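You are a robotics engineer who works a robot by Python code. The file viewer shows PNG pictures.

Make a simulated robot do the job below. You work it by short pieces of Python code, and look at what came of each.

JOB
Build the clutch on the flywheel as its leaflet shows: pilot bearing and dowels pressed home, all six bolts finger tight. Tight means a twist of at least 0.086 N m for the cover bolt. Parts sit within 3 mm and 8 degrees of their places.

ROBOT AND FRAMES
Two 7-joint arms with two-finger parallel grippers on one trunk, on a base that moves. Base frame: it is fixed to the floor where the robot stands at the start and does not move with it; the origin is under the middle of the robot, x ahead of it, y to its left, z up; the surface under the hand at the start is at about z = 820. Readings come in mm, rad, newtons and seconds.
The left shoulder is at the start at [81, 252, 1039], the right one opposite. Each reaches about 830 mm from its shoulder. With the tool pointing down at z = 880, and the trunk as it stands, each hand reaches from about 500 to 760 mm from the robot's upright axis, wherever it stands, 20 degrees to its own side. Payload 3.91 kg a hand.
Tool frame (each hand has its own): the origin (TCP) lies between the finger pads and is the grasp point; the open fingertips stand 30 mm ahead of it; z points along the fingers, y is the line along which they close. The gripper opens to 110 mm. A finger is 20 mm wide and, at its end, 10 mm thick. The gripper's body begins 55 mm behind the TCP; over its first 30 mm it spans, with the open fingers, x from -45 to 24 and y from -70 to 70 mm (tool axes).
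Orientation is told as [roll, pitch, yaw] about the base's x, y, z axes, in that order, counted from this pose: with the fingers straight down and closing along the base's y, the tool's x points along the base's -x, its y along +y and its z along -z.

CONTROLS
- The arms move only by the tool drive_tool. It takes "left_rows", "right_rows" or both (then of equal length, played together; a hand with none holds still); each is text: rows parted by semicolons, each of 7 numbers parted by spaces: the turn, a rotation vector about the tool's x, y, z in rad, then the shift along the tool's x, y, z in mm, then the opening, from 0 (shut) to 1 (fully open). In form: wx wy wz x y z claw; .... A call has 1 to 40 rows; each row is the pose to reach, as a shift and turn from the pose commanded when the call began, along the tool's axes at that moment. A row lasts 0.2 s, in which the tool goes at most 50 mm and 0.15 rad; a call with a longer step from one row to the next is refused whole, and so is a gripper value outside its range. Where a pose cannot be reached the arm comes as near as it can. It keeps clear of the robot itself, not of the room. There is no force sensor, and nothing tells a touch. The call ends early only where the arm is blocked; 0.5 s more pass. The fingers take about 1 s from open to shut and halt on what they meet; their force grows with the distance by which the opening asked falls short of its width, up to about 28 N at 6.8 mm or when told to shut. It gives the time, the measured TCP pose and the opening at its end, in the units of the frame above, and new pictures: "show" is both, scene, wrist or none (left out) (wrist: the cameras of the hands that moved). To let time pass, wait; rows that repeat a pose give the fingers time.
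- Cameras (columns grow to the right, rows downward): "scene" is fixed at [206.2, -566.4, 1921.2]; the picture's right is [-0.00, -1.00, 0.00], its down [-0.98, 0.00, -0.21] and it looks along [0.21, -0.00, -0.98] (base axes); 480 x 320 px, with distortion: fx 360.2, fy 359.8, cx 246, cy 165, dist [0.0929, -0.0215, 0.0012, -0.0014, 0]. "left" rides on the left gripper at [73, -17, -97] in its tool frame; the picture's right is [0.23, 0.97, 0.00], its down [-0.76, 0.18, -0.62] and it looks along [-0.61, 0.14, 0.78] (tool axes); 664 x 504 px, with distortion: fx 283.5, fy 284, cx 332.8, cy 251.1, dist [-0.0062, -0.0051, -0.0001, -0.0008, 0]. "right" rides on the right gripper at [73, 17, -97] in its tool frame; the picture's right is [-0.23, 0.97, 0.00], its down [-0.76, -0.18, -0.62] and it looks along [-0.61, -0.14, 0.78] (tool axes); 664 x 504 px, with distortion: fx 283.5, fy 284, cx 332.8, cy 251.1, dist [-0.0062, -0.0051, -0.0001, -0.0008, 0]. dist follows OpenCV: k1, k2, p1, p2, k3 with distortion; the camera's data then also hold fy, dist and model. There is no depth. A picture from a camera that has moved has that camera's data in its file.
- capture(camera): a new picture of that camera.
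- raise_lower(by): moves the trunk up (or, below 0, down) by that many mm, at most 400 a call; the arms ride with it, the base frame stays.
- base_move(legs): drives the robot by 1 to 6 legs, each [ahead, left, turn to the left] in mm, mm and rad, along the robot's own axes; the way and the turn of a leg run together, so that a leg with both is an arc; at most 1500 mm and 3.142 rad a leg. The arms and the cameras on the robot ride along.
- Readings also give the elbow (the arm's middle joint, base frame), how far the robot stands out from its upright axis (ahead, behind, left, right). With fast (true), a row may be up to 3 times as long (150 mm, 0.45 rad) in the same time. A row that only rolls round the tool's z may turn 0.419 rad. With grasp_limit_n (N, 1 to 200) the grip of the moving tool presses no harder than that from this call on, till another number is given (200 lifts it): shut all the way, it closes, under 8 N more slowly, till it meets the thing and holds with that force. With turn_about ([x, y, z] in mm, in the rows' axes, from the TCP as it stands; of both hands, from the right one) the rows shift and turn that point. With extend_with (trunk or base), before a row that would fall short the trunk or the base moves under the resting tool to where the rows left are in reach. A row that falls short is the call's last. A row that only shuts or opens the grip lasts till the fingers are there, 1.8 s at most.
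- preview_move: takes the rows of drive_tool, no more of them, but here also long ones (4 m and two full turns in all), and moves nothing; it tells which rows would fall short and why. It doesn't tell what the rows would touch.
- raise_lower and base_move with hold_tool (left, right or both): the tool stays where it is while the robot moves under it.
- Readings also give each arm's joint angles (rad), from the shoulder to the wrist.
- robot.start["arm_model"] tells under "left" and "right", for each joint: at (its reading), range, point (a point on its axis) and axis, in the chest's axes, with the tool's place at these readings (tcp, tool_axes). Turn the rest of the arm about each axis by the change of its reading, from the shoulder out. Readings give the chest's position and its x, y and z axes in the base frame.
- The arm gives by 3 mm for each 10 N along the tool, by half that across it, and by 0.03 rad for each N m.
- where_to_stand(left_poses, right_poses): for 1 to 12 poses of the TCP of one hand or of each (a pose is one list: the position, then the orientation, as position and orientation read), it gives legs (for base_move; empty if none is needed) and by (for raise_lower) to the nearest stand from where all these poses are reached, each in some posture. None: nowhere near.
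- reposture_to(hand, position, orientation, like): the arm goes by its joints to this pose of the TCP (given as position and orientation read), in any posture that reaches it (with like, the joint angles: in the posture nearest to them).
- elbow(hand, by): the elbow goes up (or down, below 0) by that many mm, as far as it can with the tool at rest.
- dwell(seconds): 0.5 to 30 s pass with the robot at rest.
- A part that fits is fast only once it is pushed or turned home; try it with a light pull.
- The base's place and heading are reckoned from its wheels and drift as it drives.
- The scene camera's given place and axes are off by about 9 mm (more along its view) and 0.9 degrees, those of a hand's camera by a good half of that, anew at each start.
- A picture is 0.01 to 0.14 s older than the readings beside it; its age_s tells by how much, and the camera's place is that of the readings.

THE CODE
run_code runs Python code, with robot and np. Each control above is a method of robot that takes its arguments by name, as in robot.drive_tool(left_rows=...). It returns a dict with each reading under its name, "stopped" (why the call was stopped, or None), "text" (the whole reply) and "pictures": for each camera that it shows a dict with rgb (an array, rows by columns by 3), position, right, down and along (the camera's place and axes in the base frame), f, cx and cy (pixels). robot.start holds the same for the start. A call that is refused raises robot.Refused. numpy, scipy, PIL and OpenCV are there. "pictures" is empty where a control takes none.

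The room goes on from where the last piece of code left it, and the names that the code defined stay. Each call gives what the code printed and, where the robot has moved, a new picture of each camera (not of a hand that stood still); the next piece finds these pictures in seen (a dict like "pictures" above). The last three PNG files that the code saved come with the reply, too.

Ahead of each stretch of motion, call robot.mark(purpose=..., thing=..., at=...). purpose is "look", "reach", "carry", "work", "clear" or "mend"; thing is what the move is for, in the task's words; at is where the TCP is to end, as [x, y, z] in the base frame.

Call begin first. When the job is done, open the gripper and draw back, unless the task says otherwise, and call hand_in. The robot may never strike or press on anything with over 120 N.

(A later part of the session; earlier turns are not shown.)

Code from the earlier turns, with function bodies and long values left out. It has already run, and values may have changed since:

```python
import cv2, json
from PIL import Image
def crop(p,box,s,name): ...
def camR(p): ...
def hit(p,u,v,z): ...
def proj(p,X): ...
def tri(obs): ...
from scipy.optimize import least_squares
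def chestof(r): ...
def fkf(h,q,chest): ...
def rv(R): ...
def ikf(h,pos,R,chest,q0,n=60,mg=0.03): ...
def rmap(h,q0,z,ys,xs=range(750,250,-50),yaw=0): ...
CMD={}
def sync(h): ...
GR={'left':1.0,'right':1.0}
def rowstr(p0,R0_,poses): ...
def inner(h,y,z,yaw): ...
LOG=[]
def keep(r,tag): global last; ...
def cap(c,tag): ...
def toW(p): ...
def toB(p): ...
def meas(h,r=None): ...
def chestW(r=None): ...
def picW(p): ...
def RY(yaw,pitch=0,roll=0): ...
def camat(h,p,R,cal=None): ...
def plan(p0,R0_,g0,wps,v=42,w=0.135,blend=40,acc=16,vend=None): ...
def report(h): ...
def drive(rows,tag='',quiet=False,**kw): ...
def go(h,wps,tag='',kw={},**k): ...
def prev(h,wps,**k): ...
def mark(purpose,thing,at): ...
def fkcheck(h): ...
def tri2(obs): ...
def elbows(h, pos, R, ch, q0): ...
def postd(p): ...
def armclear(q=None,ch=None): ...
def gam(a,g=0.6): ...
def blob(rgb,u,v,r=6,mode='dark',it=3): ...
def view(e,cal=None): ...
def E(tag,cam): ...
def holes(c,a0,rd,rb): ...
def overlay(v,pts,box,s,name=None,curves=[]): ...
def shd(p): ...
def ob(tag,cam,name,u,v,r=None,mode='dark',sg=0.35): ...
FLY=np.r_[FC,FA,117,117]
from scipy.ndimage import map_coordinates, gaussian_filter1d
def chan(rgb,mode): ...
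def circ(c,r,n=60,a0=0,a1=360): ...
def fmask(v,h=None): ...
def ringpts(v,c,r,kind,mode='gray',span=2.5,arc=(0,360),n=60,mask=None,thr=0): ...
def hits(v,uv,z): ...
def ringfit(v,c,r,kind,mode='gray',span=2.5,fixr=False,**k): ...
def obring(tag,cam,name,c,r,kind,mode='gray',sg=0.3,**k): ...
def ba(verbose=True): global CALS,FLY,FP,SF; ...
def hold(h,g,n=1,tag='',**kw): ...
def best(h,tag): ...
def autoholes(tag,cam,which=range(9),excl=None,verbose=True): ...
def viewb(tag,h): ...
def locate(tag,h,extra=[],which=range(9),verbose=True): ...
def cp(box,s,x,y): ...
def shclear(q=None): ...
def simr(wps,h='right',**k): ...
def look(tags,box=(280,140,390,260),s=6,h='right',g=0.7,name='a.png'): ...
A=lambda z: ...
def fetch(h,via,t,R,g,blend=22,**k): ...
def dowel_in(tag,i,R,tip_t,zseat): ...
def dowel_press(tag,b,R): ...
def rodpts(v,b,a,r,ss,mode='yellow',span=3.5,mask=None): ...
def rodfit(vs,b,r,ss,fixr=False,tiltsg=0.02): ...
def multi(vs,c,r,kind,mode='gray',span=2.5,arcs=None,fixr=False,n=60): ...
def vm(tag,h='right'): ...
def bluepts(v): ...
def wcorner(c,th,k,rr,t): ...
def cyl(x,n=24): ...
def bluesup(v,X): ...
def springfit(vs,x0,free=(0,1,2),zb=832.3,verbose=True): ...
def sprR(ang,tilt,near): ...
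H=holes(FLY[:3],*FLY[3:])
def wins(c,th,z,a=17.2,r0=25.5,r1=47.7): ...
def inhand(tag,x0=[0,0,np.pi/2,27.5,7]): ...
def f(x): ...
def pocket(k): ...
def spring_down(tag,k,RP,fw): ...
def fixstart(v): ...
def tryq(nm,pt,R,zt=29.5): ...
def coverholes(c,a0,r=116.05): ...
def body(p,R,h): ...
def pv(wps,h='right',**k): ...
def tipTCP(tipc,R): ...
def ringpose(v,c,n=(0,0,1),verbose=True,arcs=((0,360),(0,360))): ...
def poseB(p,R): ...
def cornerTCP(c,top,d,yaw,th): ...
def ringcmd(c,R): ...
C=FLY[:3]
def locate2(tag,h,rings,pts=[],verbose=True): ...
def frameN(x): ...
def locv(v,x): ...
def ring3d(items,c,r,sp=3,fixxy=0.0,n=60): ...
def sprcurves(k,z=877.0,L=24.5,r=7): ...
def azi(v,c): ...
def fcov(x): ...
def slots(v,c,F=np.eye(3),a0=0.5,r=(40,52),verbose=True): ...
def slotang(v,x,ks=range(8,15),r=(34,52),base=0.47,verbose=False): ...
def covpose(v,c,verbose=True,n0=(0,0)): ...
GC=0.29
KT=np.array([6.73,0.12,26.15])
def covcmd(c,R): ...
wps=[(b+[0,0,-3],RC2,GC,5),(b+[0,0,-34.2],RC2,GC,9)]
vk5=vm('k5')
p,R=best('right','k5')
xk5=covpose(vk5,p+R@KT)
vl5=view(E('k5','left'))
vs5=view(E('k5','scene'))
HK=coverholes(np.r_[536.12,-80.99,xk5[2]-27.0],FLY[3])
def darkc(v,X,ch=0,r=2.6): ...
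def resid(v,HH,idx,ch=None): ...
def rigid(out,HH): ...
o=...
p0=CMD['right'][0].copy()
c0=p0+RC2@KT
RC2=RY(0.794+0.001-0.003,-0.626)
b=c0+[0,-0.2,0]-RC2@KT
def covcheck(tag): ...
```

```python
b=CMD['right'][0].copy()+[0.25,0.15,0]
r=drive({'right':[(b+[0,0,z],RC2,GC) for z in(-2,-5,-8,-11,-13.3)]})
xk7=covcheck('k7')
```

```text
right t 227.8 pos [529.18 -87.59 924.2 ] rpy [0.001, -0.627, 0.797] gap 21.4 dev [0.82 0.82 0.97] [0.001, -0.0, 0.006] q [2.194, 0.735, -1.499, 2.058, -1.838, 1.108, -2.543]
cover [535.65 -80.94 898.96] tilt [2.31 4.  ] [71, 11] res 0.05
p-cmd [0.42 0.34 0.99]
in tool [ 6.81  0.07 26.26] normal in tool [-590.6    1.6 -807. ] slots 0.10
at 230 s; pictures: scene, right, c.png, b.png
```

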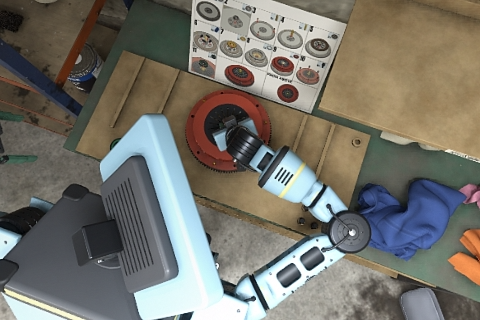

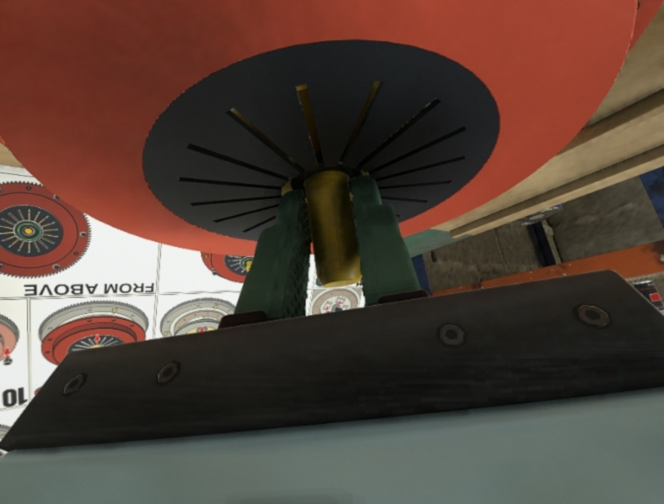

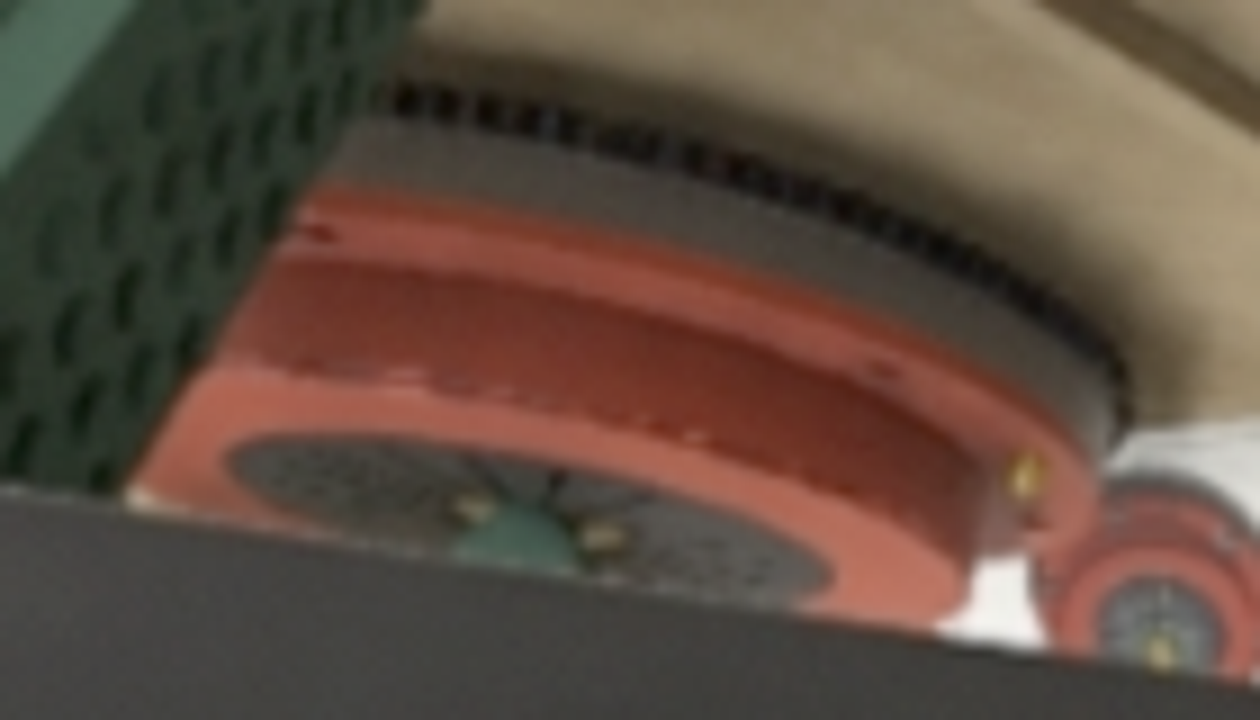

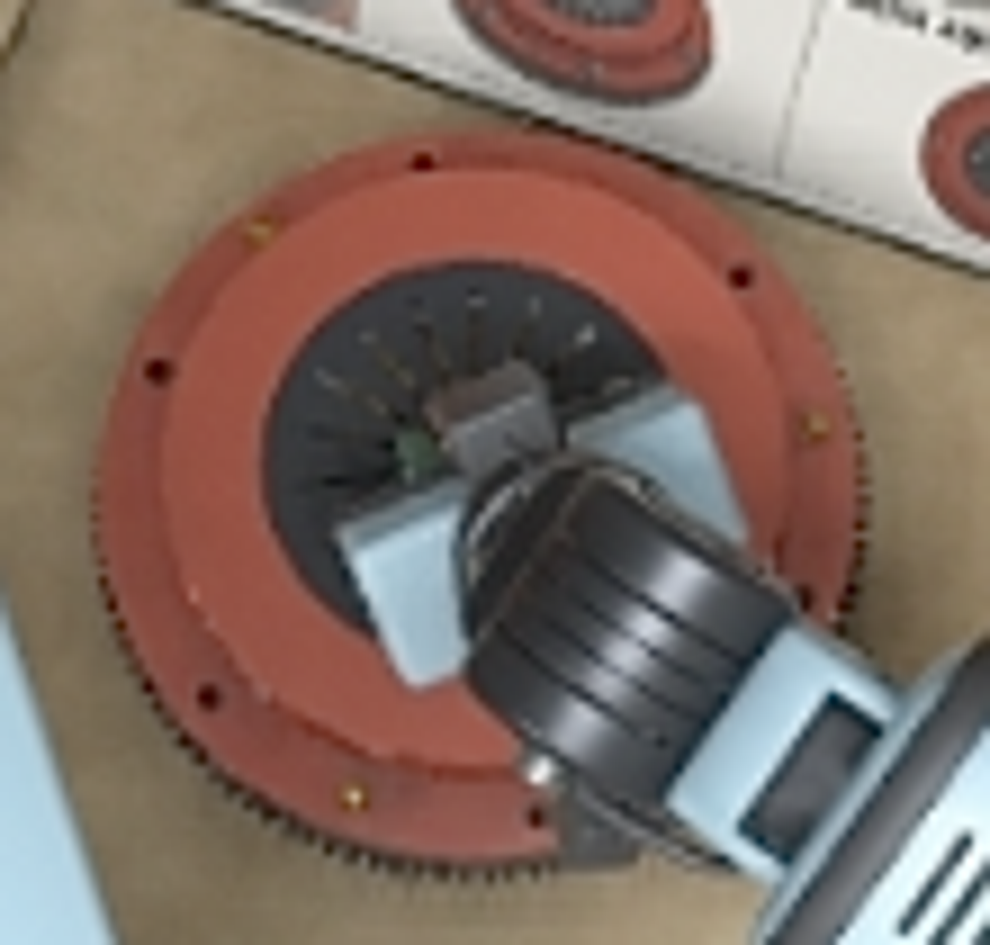

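```python
BP=np.array([[394,-373,868],[394,-413,868],[394,-453,868],[353,-373,868],[353,-413,868],[353,-453,868.]])
cand=[]
for e in LOG:
    if e['cam']=='scene': continue
    try: v=view(e)
    except Exception: continue
    Xc=(BP.mean(0)-v['position'])@camR(v)
    if Xc[2]<30 or np.hypot(*Xc[:2])/Xc[2]>1.4: continue
    uv=proj(v,BP.mean(0))[0]
    if 0<uv[0]<664 and 0<uv[1]<300: cand.append((np.linalg.norm(Xc),e['tag'],e['cam'],uv.round(0),v['position'].round(0)))
cand.sort(key=lambda c:c[0])
for c in cand[:20]: print(c)
ims=[]
for d,tg,cam,uv,_ in cand[:6]:
    im=Image.fromarray(gam(E(tg,cam)['p']['rgb'],.65));w=int(283/d*110);ims.append(np.array(im.crop((int(uv[0])-w,int(uv[1])-w,int(uv[0])+w,int(uv[1])+w)).resize((520,520),Image.BICUBIC)))
Image.fromarray(np.vstack([np.hstack(ims[:3]),np.hstack(ims[3:])])).save('a.png')
```

```text
(np.float64(86.37226647252163), 'd2b', 'right', array([208.,  26.]), array([ 380., -380.,  948.]))
(np.float64(105.70987547018095), 'd1b', 'right', array([302.,  35.]), array([ 373., -404.,  973.]))
(np.float64(111.62223053159424), 'd0b', 'right', array([174.,  74.]), array([ 373., -364.,  968.]))
(np.float64(134.7130073966121), 'd0a', 'right', array([206.,  63.]), array([ 373., -365.,  994.]))
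(np.float64(254.8858971797943), 'p1', 'right', array([ 66., 118.]), array([ 367., -241., 1056.]))
(np.float64(377.62574464890537), 'b1', 'right', array([311., 137.]), array([ 272., -365., 1229.]))
(np.float64(539.5956184461111), 's', 'right', array([  9., 124.]), array([ 232.,  -37., 1228.]))
(np.float64(715.7023924592825), 't3', 'left', array([135., 292.]), array([ 360.,  271., 1077.]))
(np.float64(715.8503252874333), 'c5', 'left', array([136., 291.]), array([ 359.,  271., 1078.]))
(np.float64(716.0059150412675), 'c3', 'left', array([136., 291.]), array([ 359.,  272., 1077.]))
(np.float64(716.0817270375599), 'c4', 'left', array([136., 291.]), array([ 359.,  272., 1077.]))
(np.float64(716.1105579775892), 't9', 'left', array([135., 292.]), array([ 360.,  272., 1077.]))
(np.float64(716.1327744563656), 's4a', 'left', array([136., 291.]), array([ 359.,  272., 1078.]))
(np.float64(716.1468635889709), 't4', 'left', array([135., 292.]), array([ 359.,  272., 1077.]))
(np.float64(716.4050110593762), 'p4', 'left', array([136., 291.]), array([ 359.,  272., 1078.]))
(np.float64(716.4188753006817), 't5', 'left', array([135., 292.]), array([ 359.,  272., 1077.]))
(np.float64(716.6017528915398), 'park2', 'left', array([136., 292.]), array([ 359.,  272., 1078.]))
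(np.float64(716.8070040804602), 't7', 'left', array([136., 292.]), array([ 358.,  272., 1078.]))
(np.float64(716.8245285768631), 't6', 'left', array([135., 292.]), array([ 359.,  272., 1077.]))
(np.float64(913.8534681988941), 'q1', 'left', array([ 85., 266.]), array([ 195.,  466., 1042.]))
at 230 s; pictures: a.png
```

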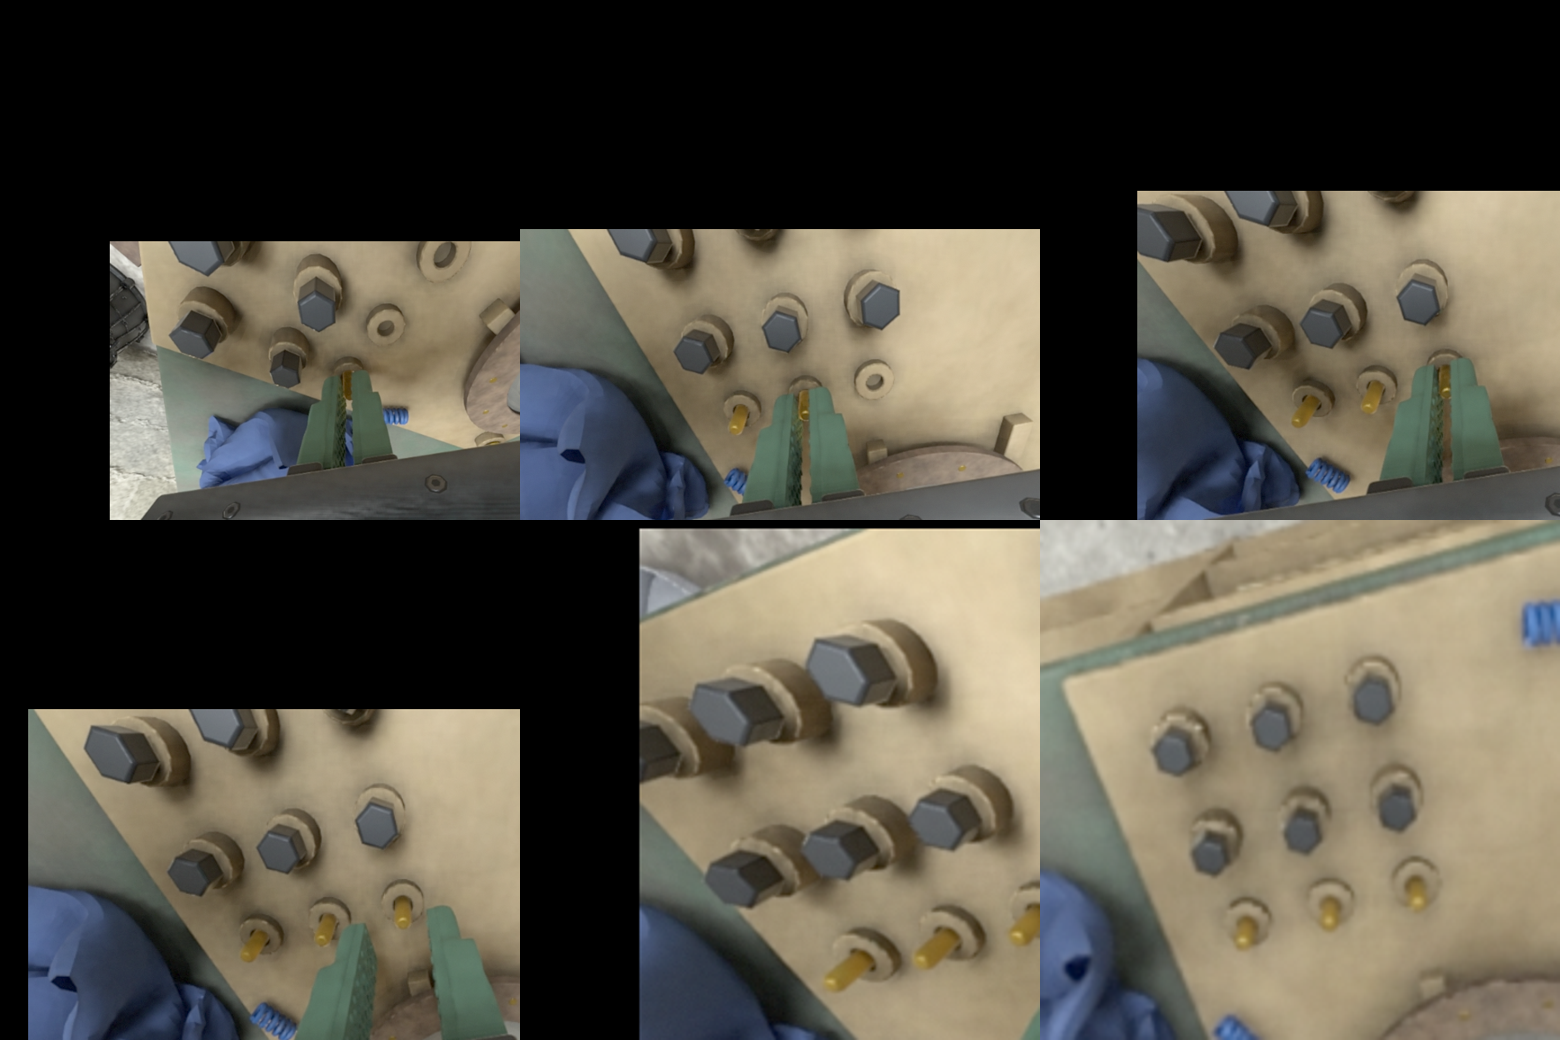

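```python
def hexv(x,af,z): return np.array([[x[0]+af/np.sqrt(3)*np.cos(x[2]+np.radians(30+60*k)),x[1]+af/np.sqrt(3)*np.sin(x[2]+np.radians(30+60*k)),z] for k in range(6)])
def hexline(x,af,z,n=6):
    V=hexv(x,af,z);return np.concatenate([V[k]+(V[(k+1)%6]-V[k])*np.linspace(0,1,n,endpoint=False)[:,None] for k in range(6)])
VB={t:vm(t) for t in('d2b','d1b','d0b','d0a','p1','b1')}
crop(gam(VB['d2b']['rgb'],.55),(50,0,380,200),4.5,'a.png')
crop(gam(VB['d0a']['rgb'],.55),(50,0,420,210),4,'b.png')
print(VB['d2b']['position'],VB['d0a']['position'])
```

```text
[ 379.78 -380.38  947.73] [ 372.46 -365.1   993.7 ]
at 230 s; pictures: a.png, b.png
```

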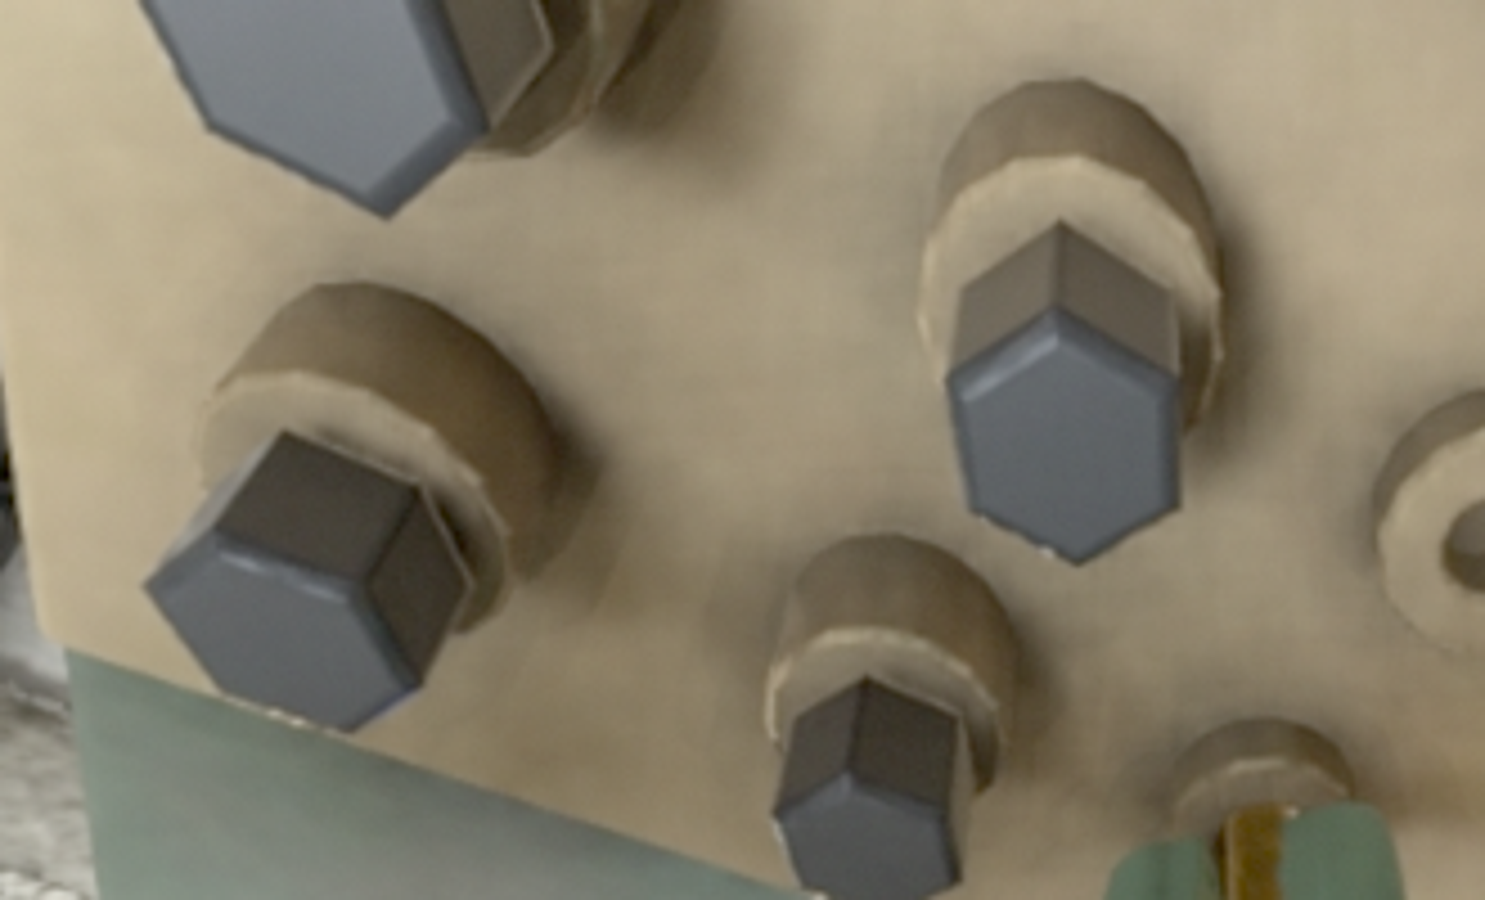

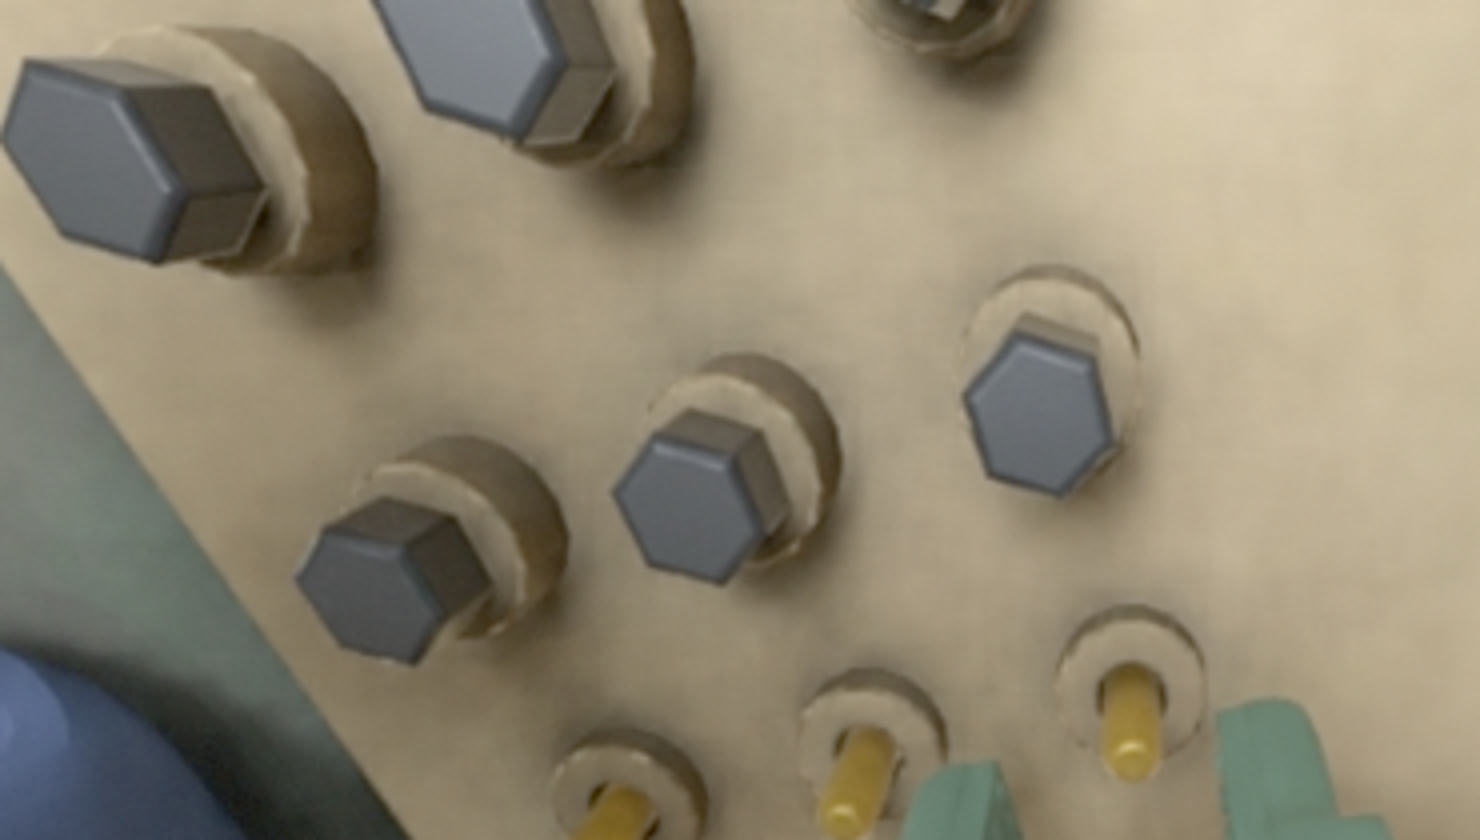

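```python
b1_=(50,0,380,200);b2_=(50,0,420,210)
# hand-picked corners of the middle far-row bolt
top_a=[cp(b1_,4.5,*q) for q in((1057,307),(1178,378),(1183,508),(1078,566),(970,511),(947,381))]
bot_a=[cp(b1_,4.5,*q) for q in((1060,220),(1173,293),(962,292))]
top_b=[cp(b2_,4,*q) for q in((660,430),(737,455),(766,535),(722,586),(645,562),(612,494))]
bot_b=[cp(b2_,4,*q) for q in((690,408),(762,433),(789,512))]
va,vb_=VB['d2b'],VB['d0a']
def fh(x):
    o=[]
    for v,T_,B_ in((va,top_a,bot_a),(vb_,top_b,bot_b)):
        for pts,z in((T_,x[4]),(B_,x[5])):
            P=proj(v,hexv(x,x[3],z))
            for u in pts: d=P-np.array(u);o.append(d[np.argmin((d**2).sum(1))])
    return np.concatenate(o)
s=min((least_squares(fh,[394,-413,a,15,867,853]) for a in(0,0.35,0.7)),key=lambda s:s.cost);print(s.x,np.degrees(s.x[2]),np.sqrt((s.fun**2).mean()))
print('holder top',multi([va,vb_,VB['d0b'],VB['d1b']],[s.x[0],s.x[1],845],11,'abs',span=1.5,arcs=[(azi(v,s.x[[0,1,4]])-50,azi(v,s.x[[0,1,4]])+50) for v in[va,vb_,VB['d0b'],VB['d1b']]]))
overlay(va,[],b1_,4.5,'a.png',curves=[hexline(s.x,s.x[3],s.x[4]),hexline(s.x,s.x[3],s.x[5]),circ((s.x[0],s.x[1],844.3),11,40),circ((s.x[0],s.x[1],832.3),11,40)])
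HX=s.x.copy()
```

```text
[ 395.09 -416.46    0.52   12.13  872.54  846.67] 29.546502026631348 4.079796407970996
multi [ 395.9  -419.61  833.9    10.34] [60, 60, 60, 60] res 0.18
holder top [ 395.9  -419.61  833.9    10.34]
at 230 s; pictures: a.png
```

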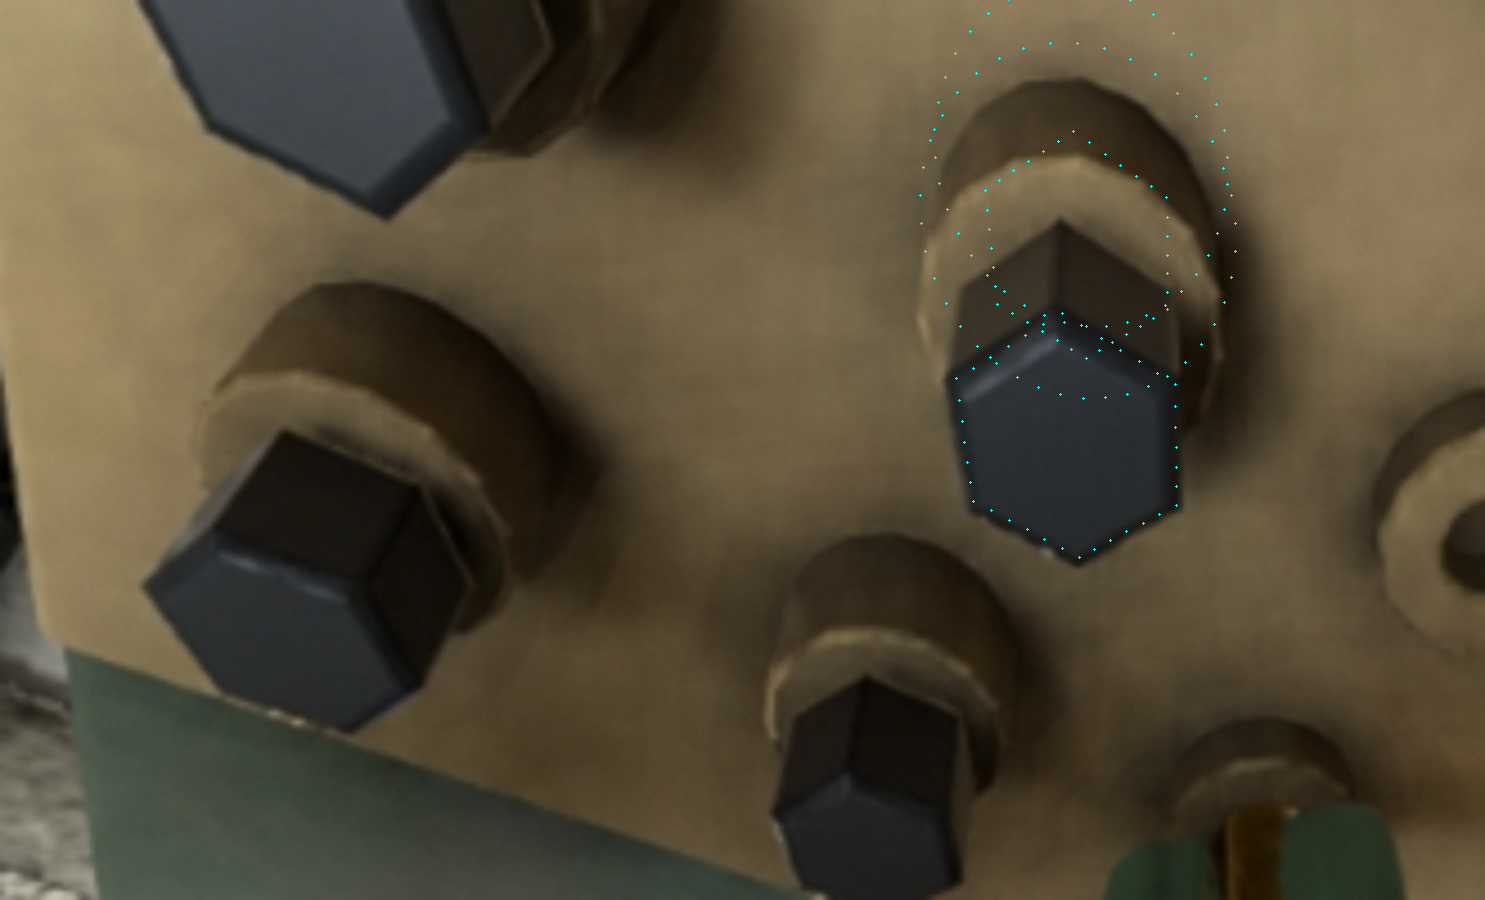

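```python
def hexedges(v,x,af,zt,zb,sp=3,bottom=True,thr=3):
    """edge points (uv, 3D edge ends) of a hex prism's top outline and the front of its bottom"""
    im=v['rgb'].astype(float);f=im[...,0]*1.0+im[...,1]*0.3-im[...,2]*0.6;out=[];m=v.get('mask')
    for which,z in((0,zt),(1,zb)):
        if which and not bottom: continue
        V=hexv(x,af,z)
        for k in range(6):
            a,b=V[k],V[(k+1)%6];mid=(a+b)/2;nrm=np.r_[mid[:2]-x[:2],0];front=nrm@(v['position']-mid)>0
            if which and not front: continue
            if (not which) and front: continue
            for t_ in(0.25,0.42,0.58,0.75):
                P=a+(b-a)*t_;uv=proj(v,[P,a,b,P+nrm*0.1]);e=uv[2]-uv[1];n=np.array([e[1],-e[0]])/np.linalg.norm(e);n*=np.sign(n@(uv[3]-uv[0]))
                ts=np.linspace(-sp,sp,int(sp*8)+1);U=uv[0]+ts[:,None]*n
                if U.min()<1 or U[:,0].max()>f.shape[1]-2 or U[:,1].max()>f.shape[0]-2: continue
                if m is not None and m[U[:,1].round().astype(int),U[:,0].round().astype(int)].any(): continue
                d=gaussian_filter1d(map_coordinates(f,[U[:,1],U[:,0]],order=1),2,order=1,mode='nearest')*4;i=int(d.argmax())
                if 0<i<len(ts)-1 and d[i]>thr: out.append((which,k,U[i]))
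    return out
def hexres(v,x,af,zt,zb,ed):
    P=[proj(v,hexv(x,af,zt)),proj(v,hexv(x,af,zb))];o=[]
    for w,k,u in ed:
        a,b=P[w][k],P[w][(k+1)%6];e=(b-a)/np.linalg.norm(b-a);o.append((u-a)[0]*e[1]-(u-a)[1]*e[0])
    return o
# first guess from the blue-grey tops in two views with a good base
def greytop(v,X,r):
    uv=proj(v,X)[0];im=v['rgb'].astype(float);w=((im[...,2]-im[...,0])>-2)&(im.mean(2)<150)
    n,lab,st,cen=cv2.connectedComponentsWithStats(w.astype(np.uint8));d=np.hypot(*(cen-uv).T)+1e3*(st[:,4]<25);i=d[1:].argmin()+1;return cen[i]
B0=[]
for X in BP:
    o=[(VB[t],*greytop(VB[t],X,10)) for t in('p1','b1')];B0.append(tri(o) if True else None)
print(B0)
```

```text
[(array([ 395.37, -380.4 ,  863.  ]), [np.float64(0.2264631358130415), np.float64(0.22646313581297078)]), (array([ 395.55, -420.32,  863.01]), [np.float64(0.37234698150175116), np.float64(0.3723469815016236)]), (array([ 408.29, -471.61,  810.74]), [np.float64(4.626142368890381), np.float64(4.626142368890319)]), (array([ 353.51, -381.  ,  862.72]), [np.float64(0.28624803702398566), np.float64(0.2862480370240224)]), (array([ 353.89, -420.43,  863.41]), [np.float64(0.2749285331577749), np.float64(0.2749285331576012)]), (array([ 357.47, -468.82,  816.58]), [np.float64(7.349597225353154), np.float64(7.349597225353247)])]
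at 230 s; pictures: none, as the robot has not moved
```

```python
B0=np.array([[395.4,-380.4],[395.5,-420.3],[395.6,-460.3],[353.5,-381],[353.8,-420.6],[354,-460.6]])
BX=np.c_[B0,np.full(6,0.52)];G3=np.array([13.5,864.5,852.5])
def visible(v,X):
    Xc=(X-v['position'])@camR(v);return Xc[2]>20 and np.hypot(*Xc[:2])/Xc[2]<1.6
for it in range(5):
    ED={(t,i):hexedges(v,BX[i],*G3,sp=4 if it<2 else 2,bottom=it>=1) for t,v in VB.items() for i in range(6) if visible(v,np.r_[BX[i,:2],860])}
    def f(y): return np.concatenate([hexres(VB[t],y[3+3*i:6+3*i],*y[:3],e) for (t,i),e in ED.items() if e])
    s=least_squares(f,np.r_[G3,BX.ravel()],loss='cauchy',f_scale=0.6);G3=s.x[:3];BX=s.x[3:].reshape(6,3)
    print(G3,'res %.2f'%np.median(np.abs(s.fun)),len(s.fun))
print(np.c_[BX[:,:2],np.degrees(BX[:,2])])
cu=[hexline(b,G3[0],z) for b in BX for z in G3[1:]]
Image.fromarray(gam(overlay(va,[],b1_,4.5,None,curves=cu+[circ((BX[1,0],BX[1,1],844.3),10.3,40),circ((BX[1,0],BX[1,1],832.3),10.3,40)]),.6)).save('a.png')
Image.fromarray(gam(overlay(VB['p1'],[],(0,40,180,200),7,None,curves=cu),.6)).save('b.png')
```

```text
[ 14.   864.6  849.23] res 0.35 299
[ 14.08 864.51 851.51] res 0.39 623
[ 14.05 864.58 851.6 ] res 0.36 592
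[ 14.05 864.51 851.52] res 0.36 592
[ 14.04 864.54 851.52] res 0.38 591
[[ 395.76 -380.09   29.82]
 [ 396.12 -419.63   30.84]
 [ 396.63 -459.25   31.71]
 [ 354.07 -380.38   29.36]
 [ 354.57 -420.22   31.19]
 [ 354.98 -459.86   30.63]]
at 230 s; pictures: a.png, b.png
```

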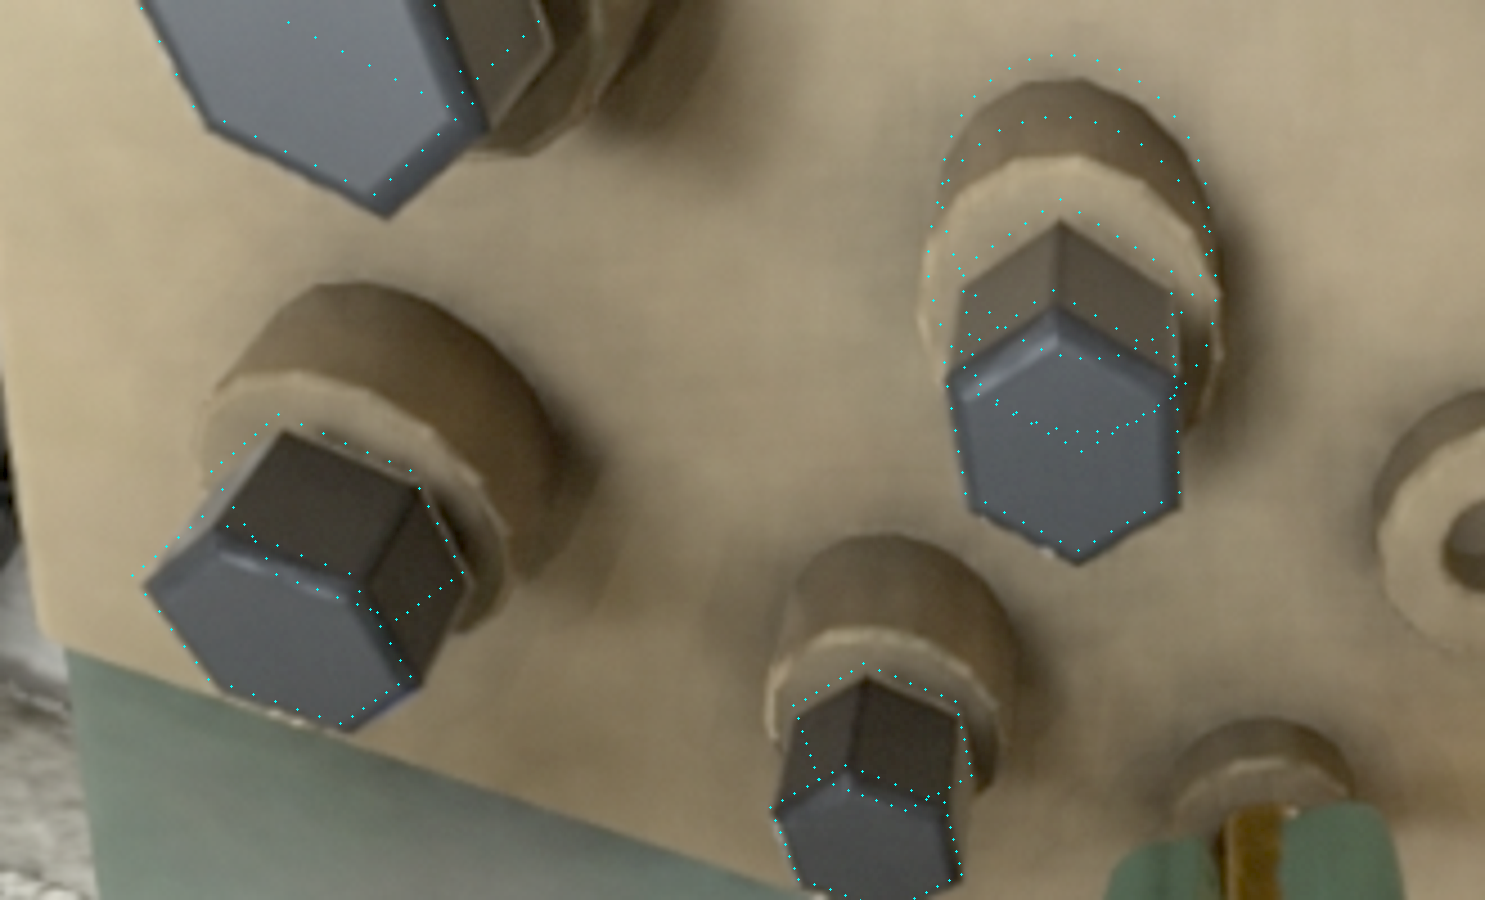

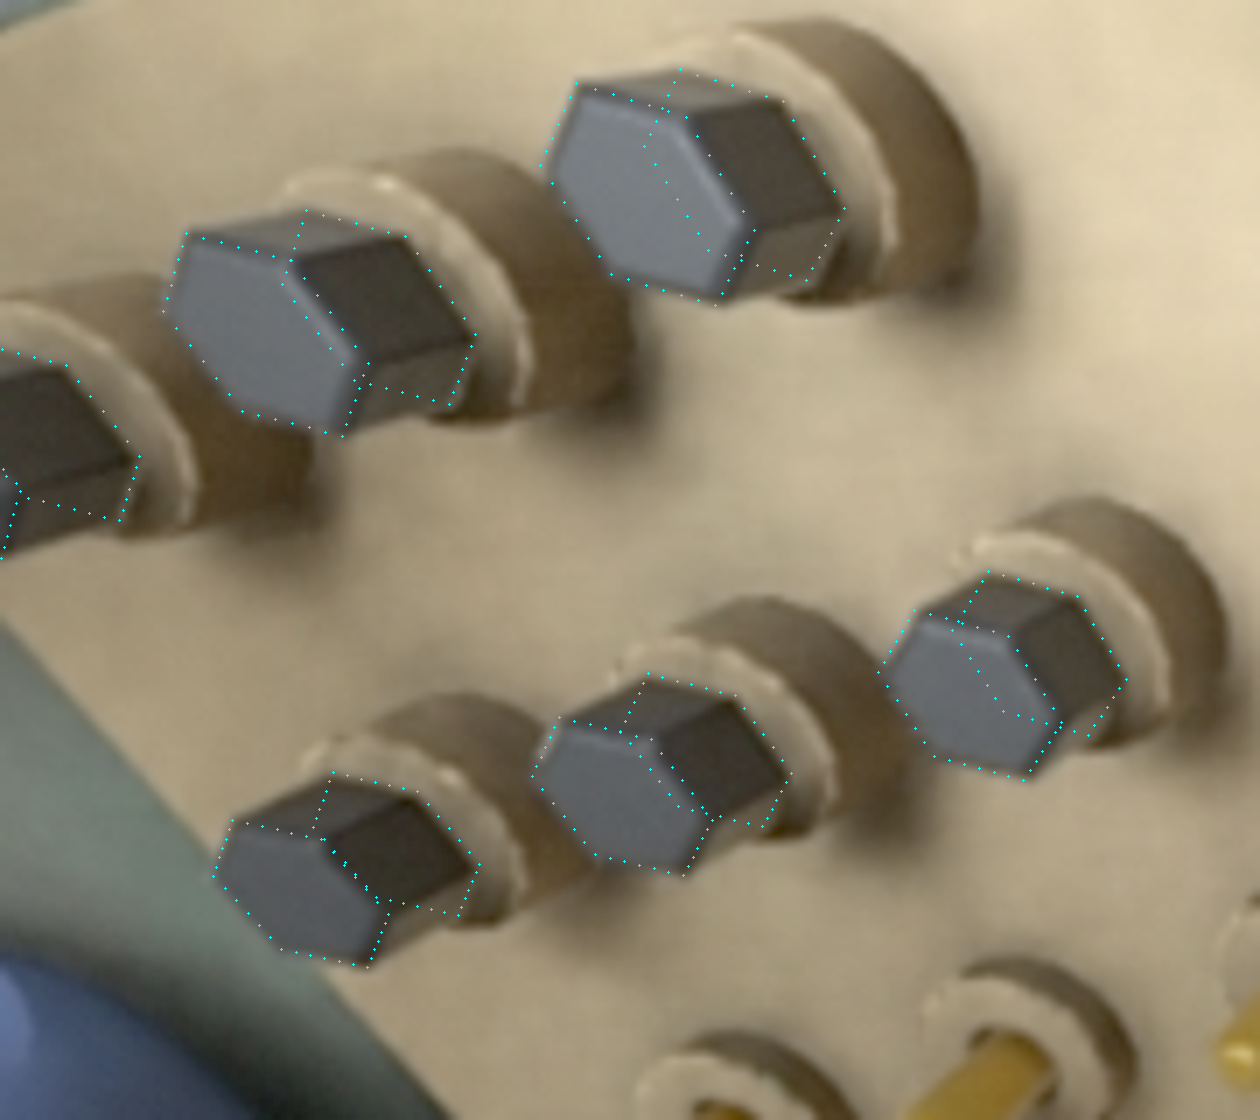

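```python
print([ (j['range']) for j in robot.start['arm_model']['right']['joints']] if 'joints' in robot.start['arm_model']['right'] else robot.start['arm_model']['right'].keys())
EOFF=7.0
def boltTCP(xy,ztip,yaw,side):
    """side +1: camera on the outer side, bolt at tool x=-EOFF; side -1: bolt at +EOFF"""
    R=RY(yaw);return np.r_[xy[0],xy[1],ztip+29.5]+side*EOFF*R[:,0],R
ch=chestW();qs=np.array(E('r3','right')['r']['right_joint angles'])
for i in range(3,9):
    phi=np.arctan2(*(H[i]-C)[[1,0]])%(2*np.pi)
    for side in(1,-1):
        y0=phi-np.pi if side==1 else phi
        for y in(y0,y0-2*np.pi):
            if not -5.0<y<1.7: continue
            q=qs.copy();o=[]
            for f_ in np.linspace(0,1,12):
                p,R=boltTCP(H[i]*f_+C*(1-f_),879,-0.35+(y+0.35)*f_,side);q,e=ikf('right',p,R,ch,q)
            for a in(0.56,0,-0.56):
                for z in(879,915):
                    p,R=boltTCP(H[i],z,y+a,side);q2,e=ikf('right',p,R,ch,q);o.append((q2[6],e,shclear(q2),q2[1]))
            o=np.array(o);print('%3.0f side %+d yaw %4.0f q7 %.2f..%.2f err %.1f shelf %.0f q2 %.2f'%(np.degrees(phi),side,np.degrees(y),o[:,0].min(),o[:,0].max(),o[:,1].max(),o[:,2].min(),o[:,3].min()))
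```

```text
dict_keys(['at', 'range', 'point', 'axis', 'slides', 'tcp', 'tool_axes'])
211 side +1 yaw   31 q7 -2.85..-1.70 err 0.1 shelf 166 q2 0.66
211 side -1 yaw -149 q7 0.24..1.39 err 0.1 shelf 170 q2 0.62
271 side +1 yaw   91 q7 -2.97..-2.97 err 162.9 shelf 85 q2 0.40
271 side +1 yaw -269 q7 1.91..2.97 err 0.1 shelf 80 q2 0.51
271 side -1 yaw  -89 q7 -1.16..-0.02 err 0.2 shelf 77 q2 0.68
331 side +1 yaw -209 q7 0.67..1.79 err 0.1 shelf 80 q2 0.28
331 side -1 yaw  -29 q7 -2.43..-1.30 err 0.1 shelf 74 q2 0.30
 31 side +1 yaw -149 q7 -0.30..0.81 err 0.1 shelf 162 q2 -0.04
 31 side -1 yaw   31 q7 -2.97..-2.30 err 85.4 shelf 124 q2 -0.02
 91 side +1 yaw  -89 q7 -0.91..0.18 err 0.2 shelf 166 q2 0.02
 91 side -1 yaw   91 q7 -2.97..-2.91 err 166.0 shelf 151 q2 -0.10
 91 side -1 yaw -269 q7 2.14..2.97 err 0.1 shelf 190 q2 -0.23
151 side +1 yaw  -29 q7 -1.64..-0.53 err 0.2 shelf 161 q2 0.28
151 side -1 yaw -209 q7 1.42..2.49 err 0.1 shelf 179 q2 0.19
at 230 s; pictures: none, as the robot has not moved
```

```python
ZTOP=864.8
p0=CMD['right'][0].copy();hd=np.array([np.cos(0.794),np.sin(0.794),0])
tb,RB=boltTCP(BX[0],ZTOP-6,np.radians(0.5),1)
GO=24/110
mark('clear','cover',p0+[0,0,30]-35*hd)
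rows=[(p0,RC2,0.196),(p0+[0,0,3],RC2,0.196),(p0+[0,0,8.5],RC2,0.196)]
r=drive({'right':rows})
cap('right','k8');look(['k7','k8'],(250,140,410,300),4)
wps=[(CMD['right'][0]+[0,0,16]-36*hd,RC2,0.3,22),((430,-250,950),RY(0.35,-0.25),GO),(tb+[0,4,42],RB,GO),(tb+[0,0,20],RB,GO,16)]
simr(wps,blend=16)
for p,R,g in plan(*CMD['right'],GR['right'],wps,blend=16): print((p+29.5*R[:,2]+10*R[:,0]).round(0),round(g,2),end=' | ')
```

```text
right t 232.0 pos [529.2  -88.23 928.4 ] rpy [0.0, -0.622, 0.796] gap 20.8 dev [ 0.84  0.19 -3.33] [-0.003, 0.003, 0.004] q [2.201, 0.733, -1.491, 2.054, -1.824, 1.121, -2.546]
rows 12 clear 163 ikerr 0.0 q [ 2.32  1.42 -1.55  2.23 -1.44  1.7  -2.34] q7 -2.54..-2.29 every row is in reach
[526. -90. 907.] 0.23 | [ 513. -105.  915.] 0.29 | [ 498. -128.  918.] 0.29 | [ 480. -161.  918.] 0.27 | [ 461. -194.  918.] 0.25 | [ 442. -227.  918.] 0.23 | [ 424. -261.  917.] 0.22 | [ 408. -301.  912.] 0.22 | [ 393. -339.  906.] 0.22 | [ 382. -367.  901.] 0.22 | [ 379. -378.  890.] 0.22 | [ 379. -380.  879.] 0.22 |
at 232 s; pictures: scene, right, a.png
```

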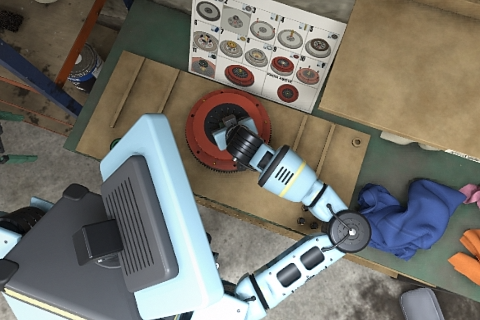

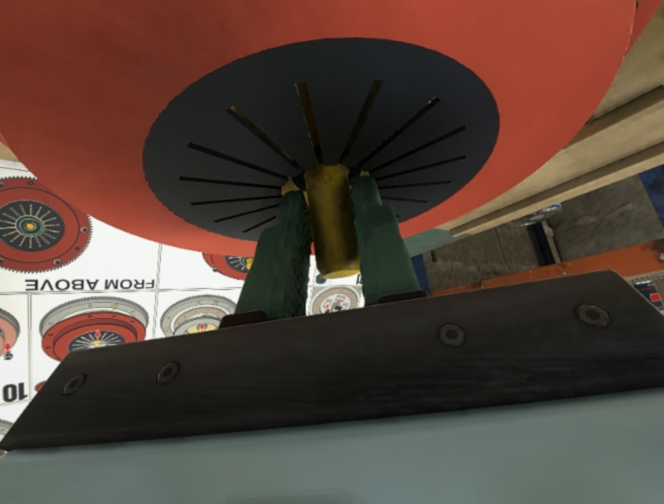

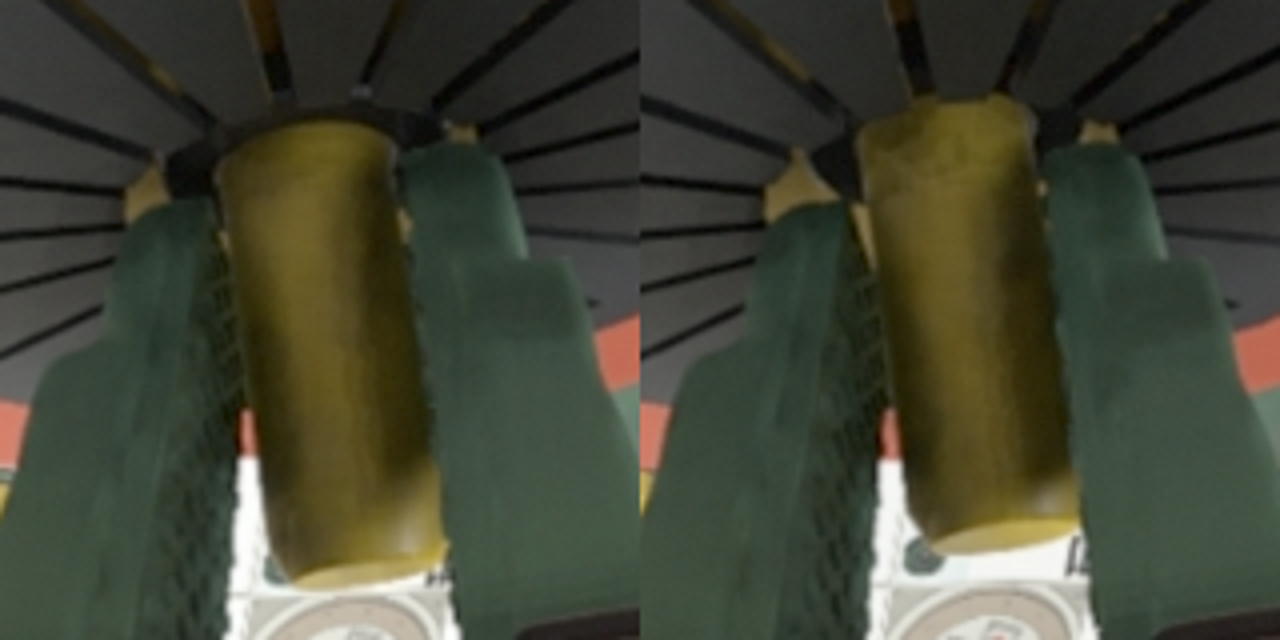

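```python
v=vm('k8');p,R=best('right','k8');x=covpose(v,p+R@KT);print('in tool',R.T@(x[:3]-p),'normal',(R.T@frameN(x)[:,2]).round(4)*1000)
print('low corner',p+29.5*R[:,2]+10*R[:,0])
Image.fromarray(gam(overlay(v,[],(260,150,400,290),8,None,curves=[circ((536,-80.8,941.4),8,30),circ((536,-80.8,936),9.9,30),circ(x[:3],21.05,40)]),.6)).save('a.png')
p=cap('left','k8');crop(gam(p['rgb'],0.7),(160,230,300,310),9,'c.png')
print([(e['tag'],e['r']['right_finger_gap'],e['r']['left_finger_gap']) for e in LOG if e['tag'].startswith('t') and e['cam']=='right'])
```

```text
cover [535.46 -81.43 902.37] tilt [-0.4   2.25] [70, 23] res 0.06
in tool [ 6.82  0.1  26.42] normal [-584.2    2.  -811.6]
low corner [534.98 -82.05 898.02]
[('t1', 44.1, 110.1), ('t2', 18.7, 110.1), ('t3', 18.6, 110.1), ('t4', 18.6, 110.1), ('t5', 18.6, 110.1), ('t6', 18.6, 110.1), ('t7', 18.6, 110.1), ('t8', 18.6, 110.1), ('t9', 45.7, 110.1)]
at 232 s; pictures: a.png, c.png
```

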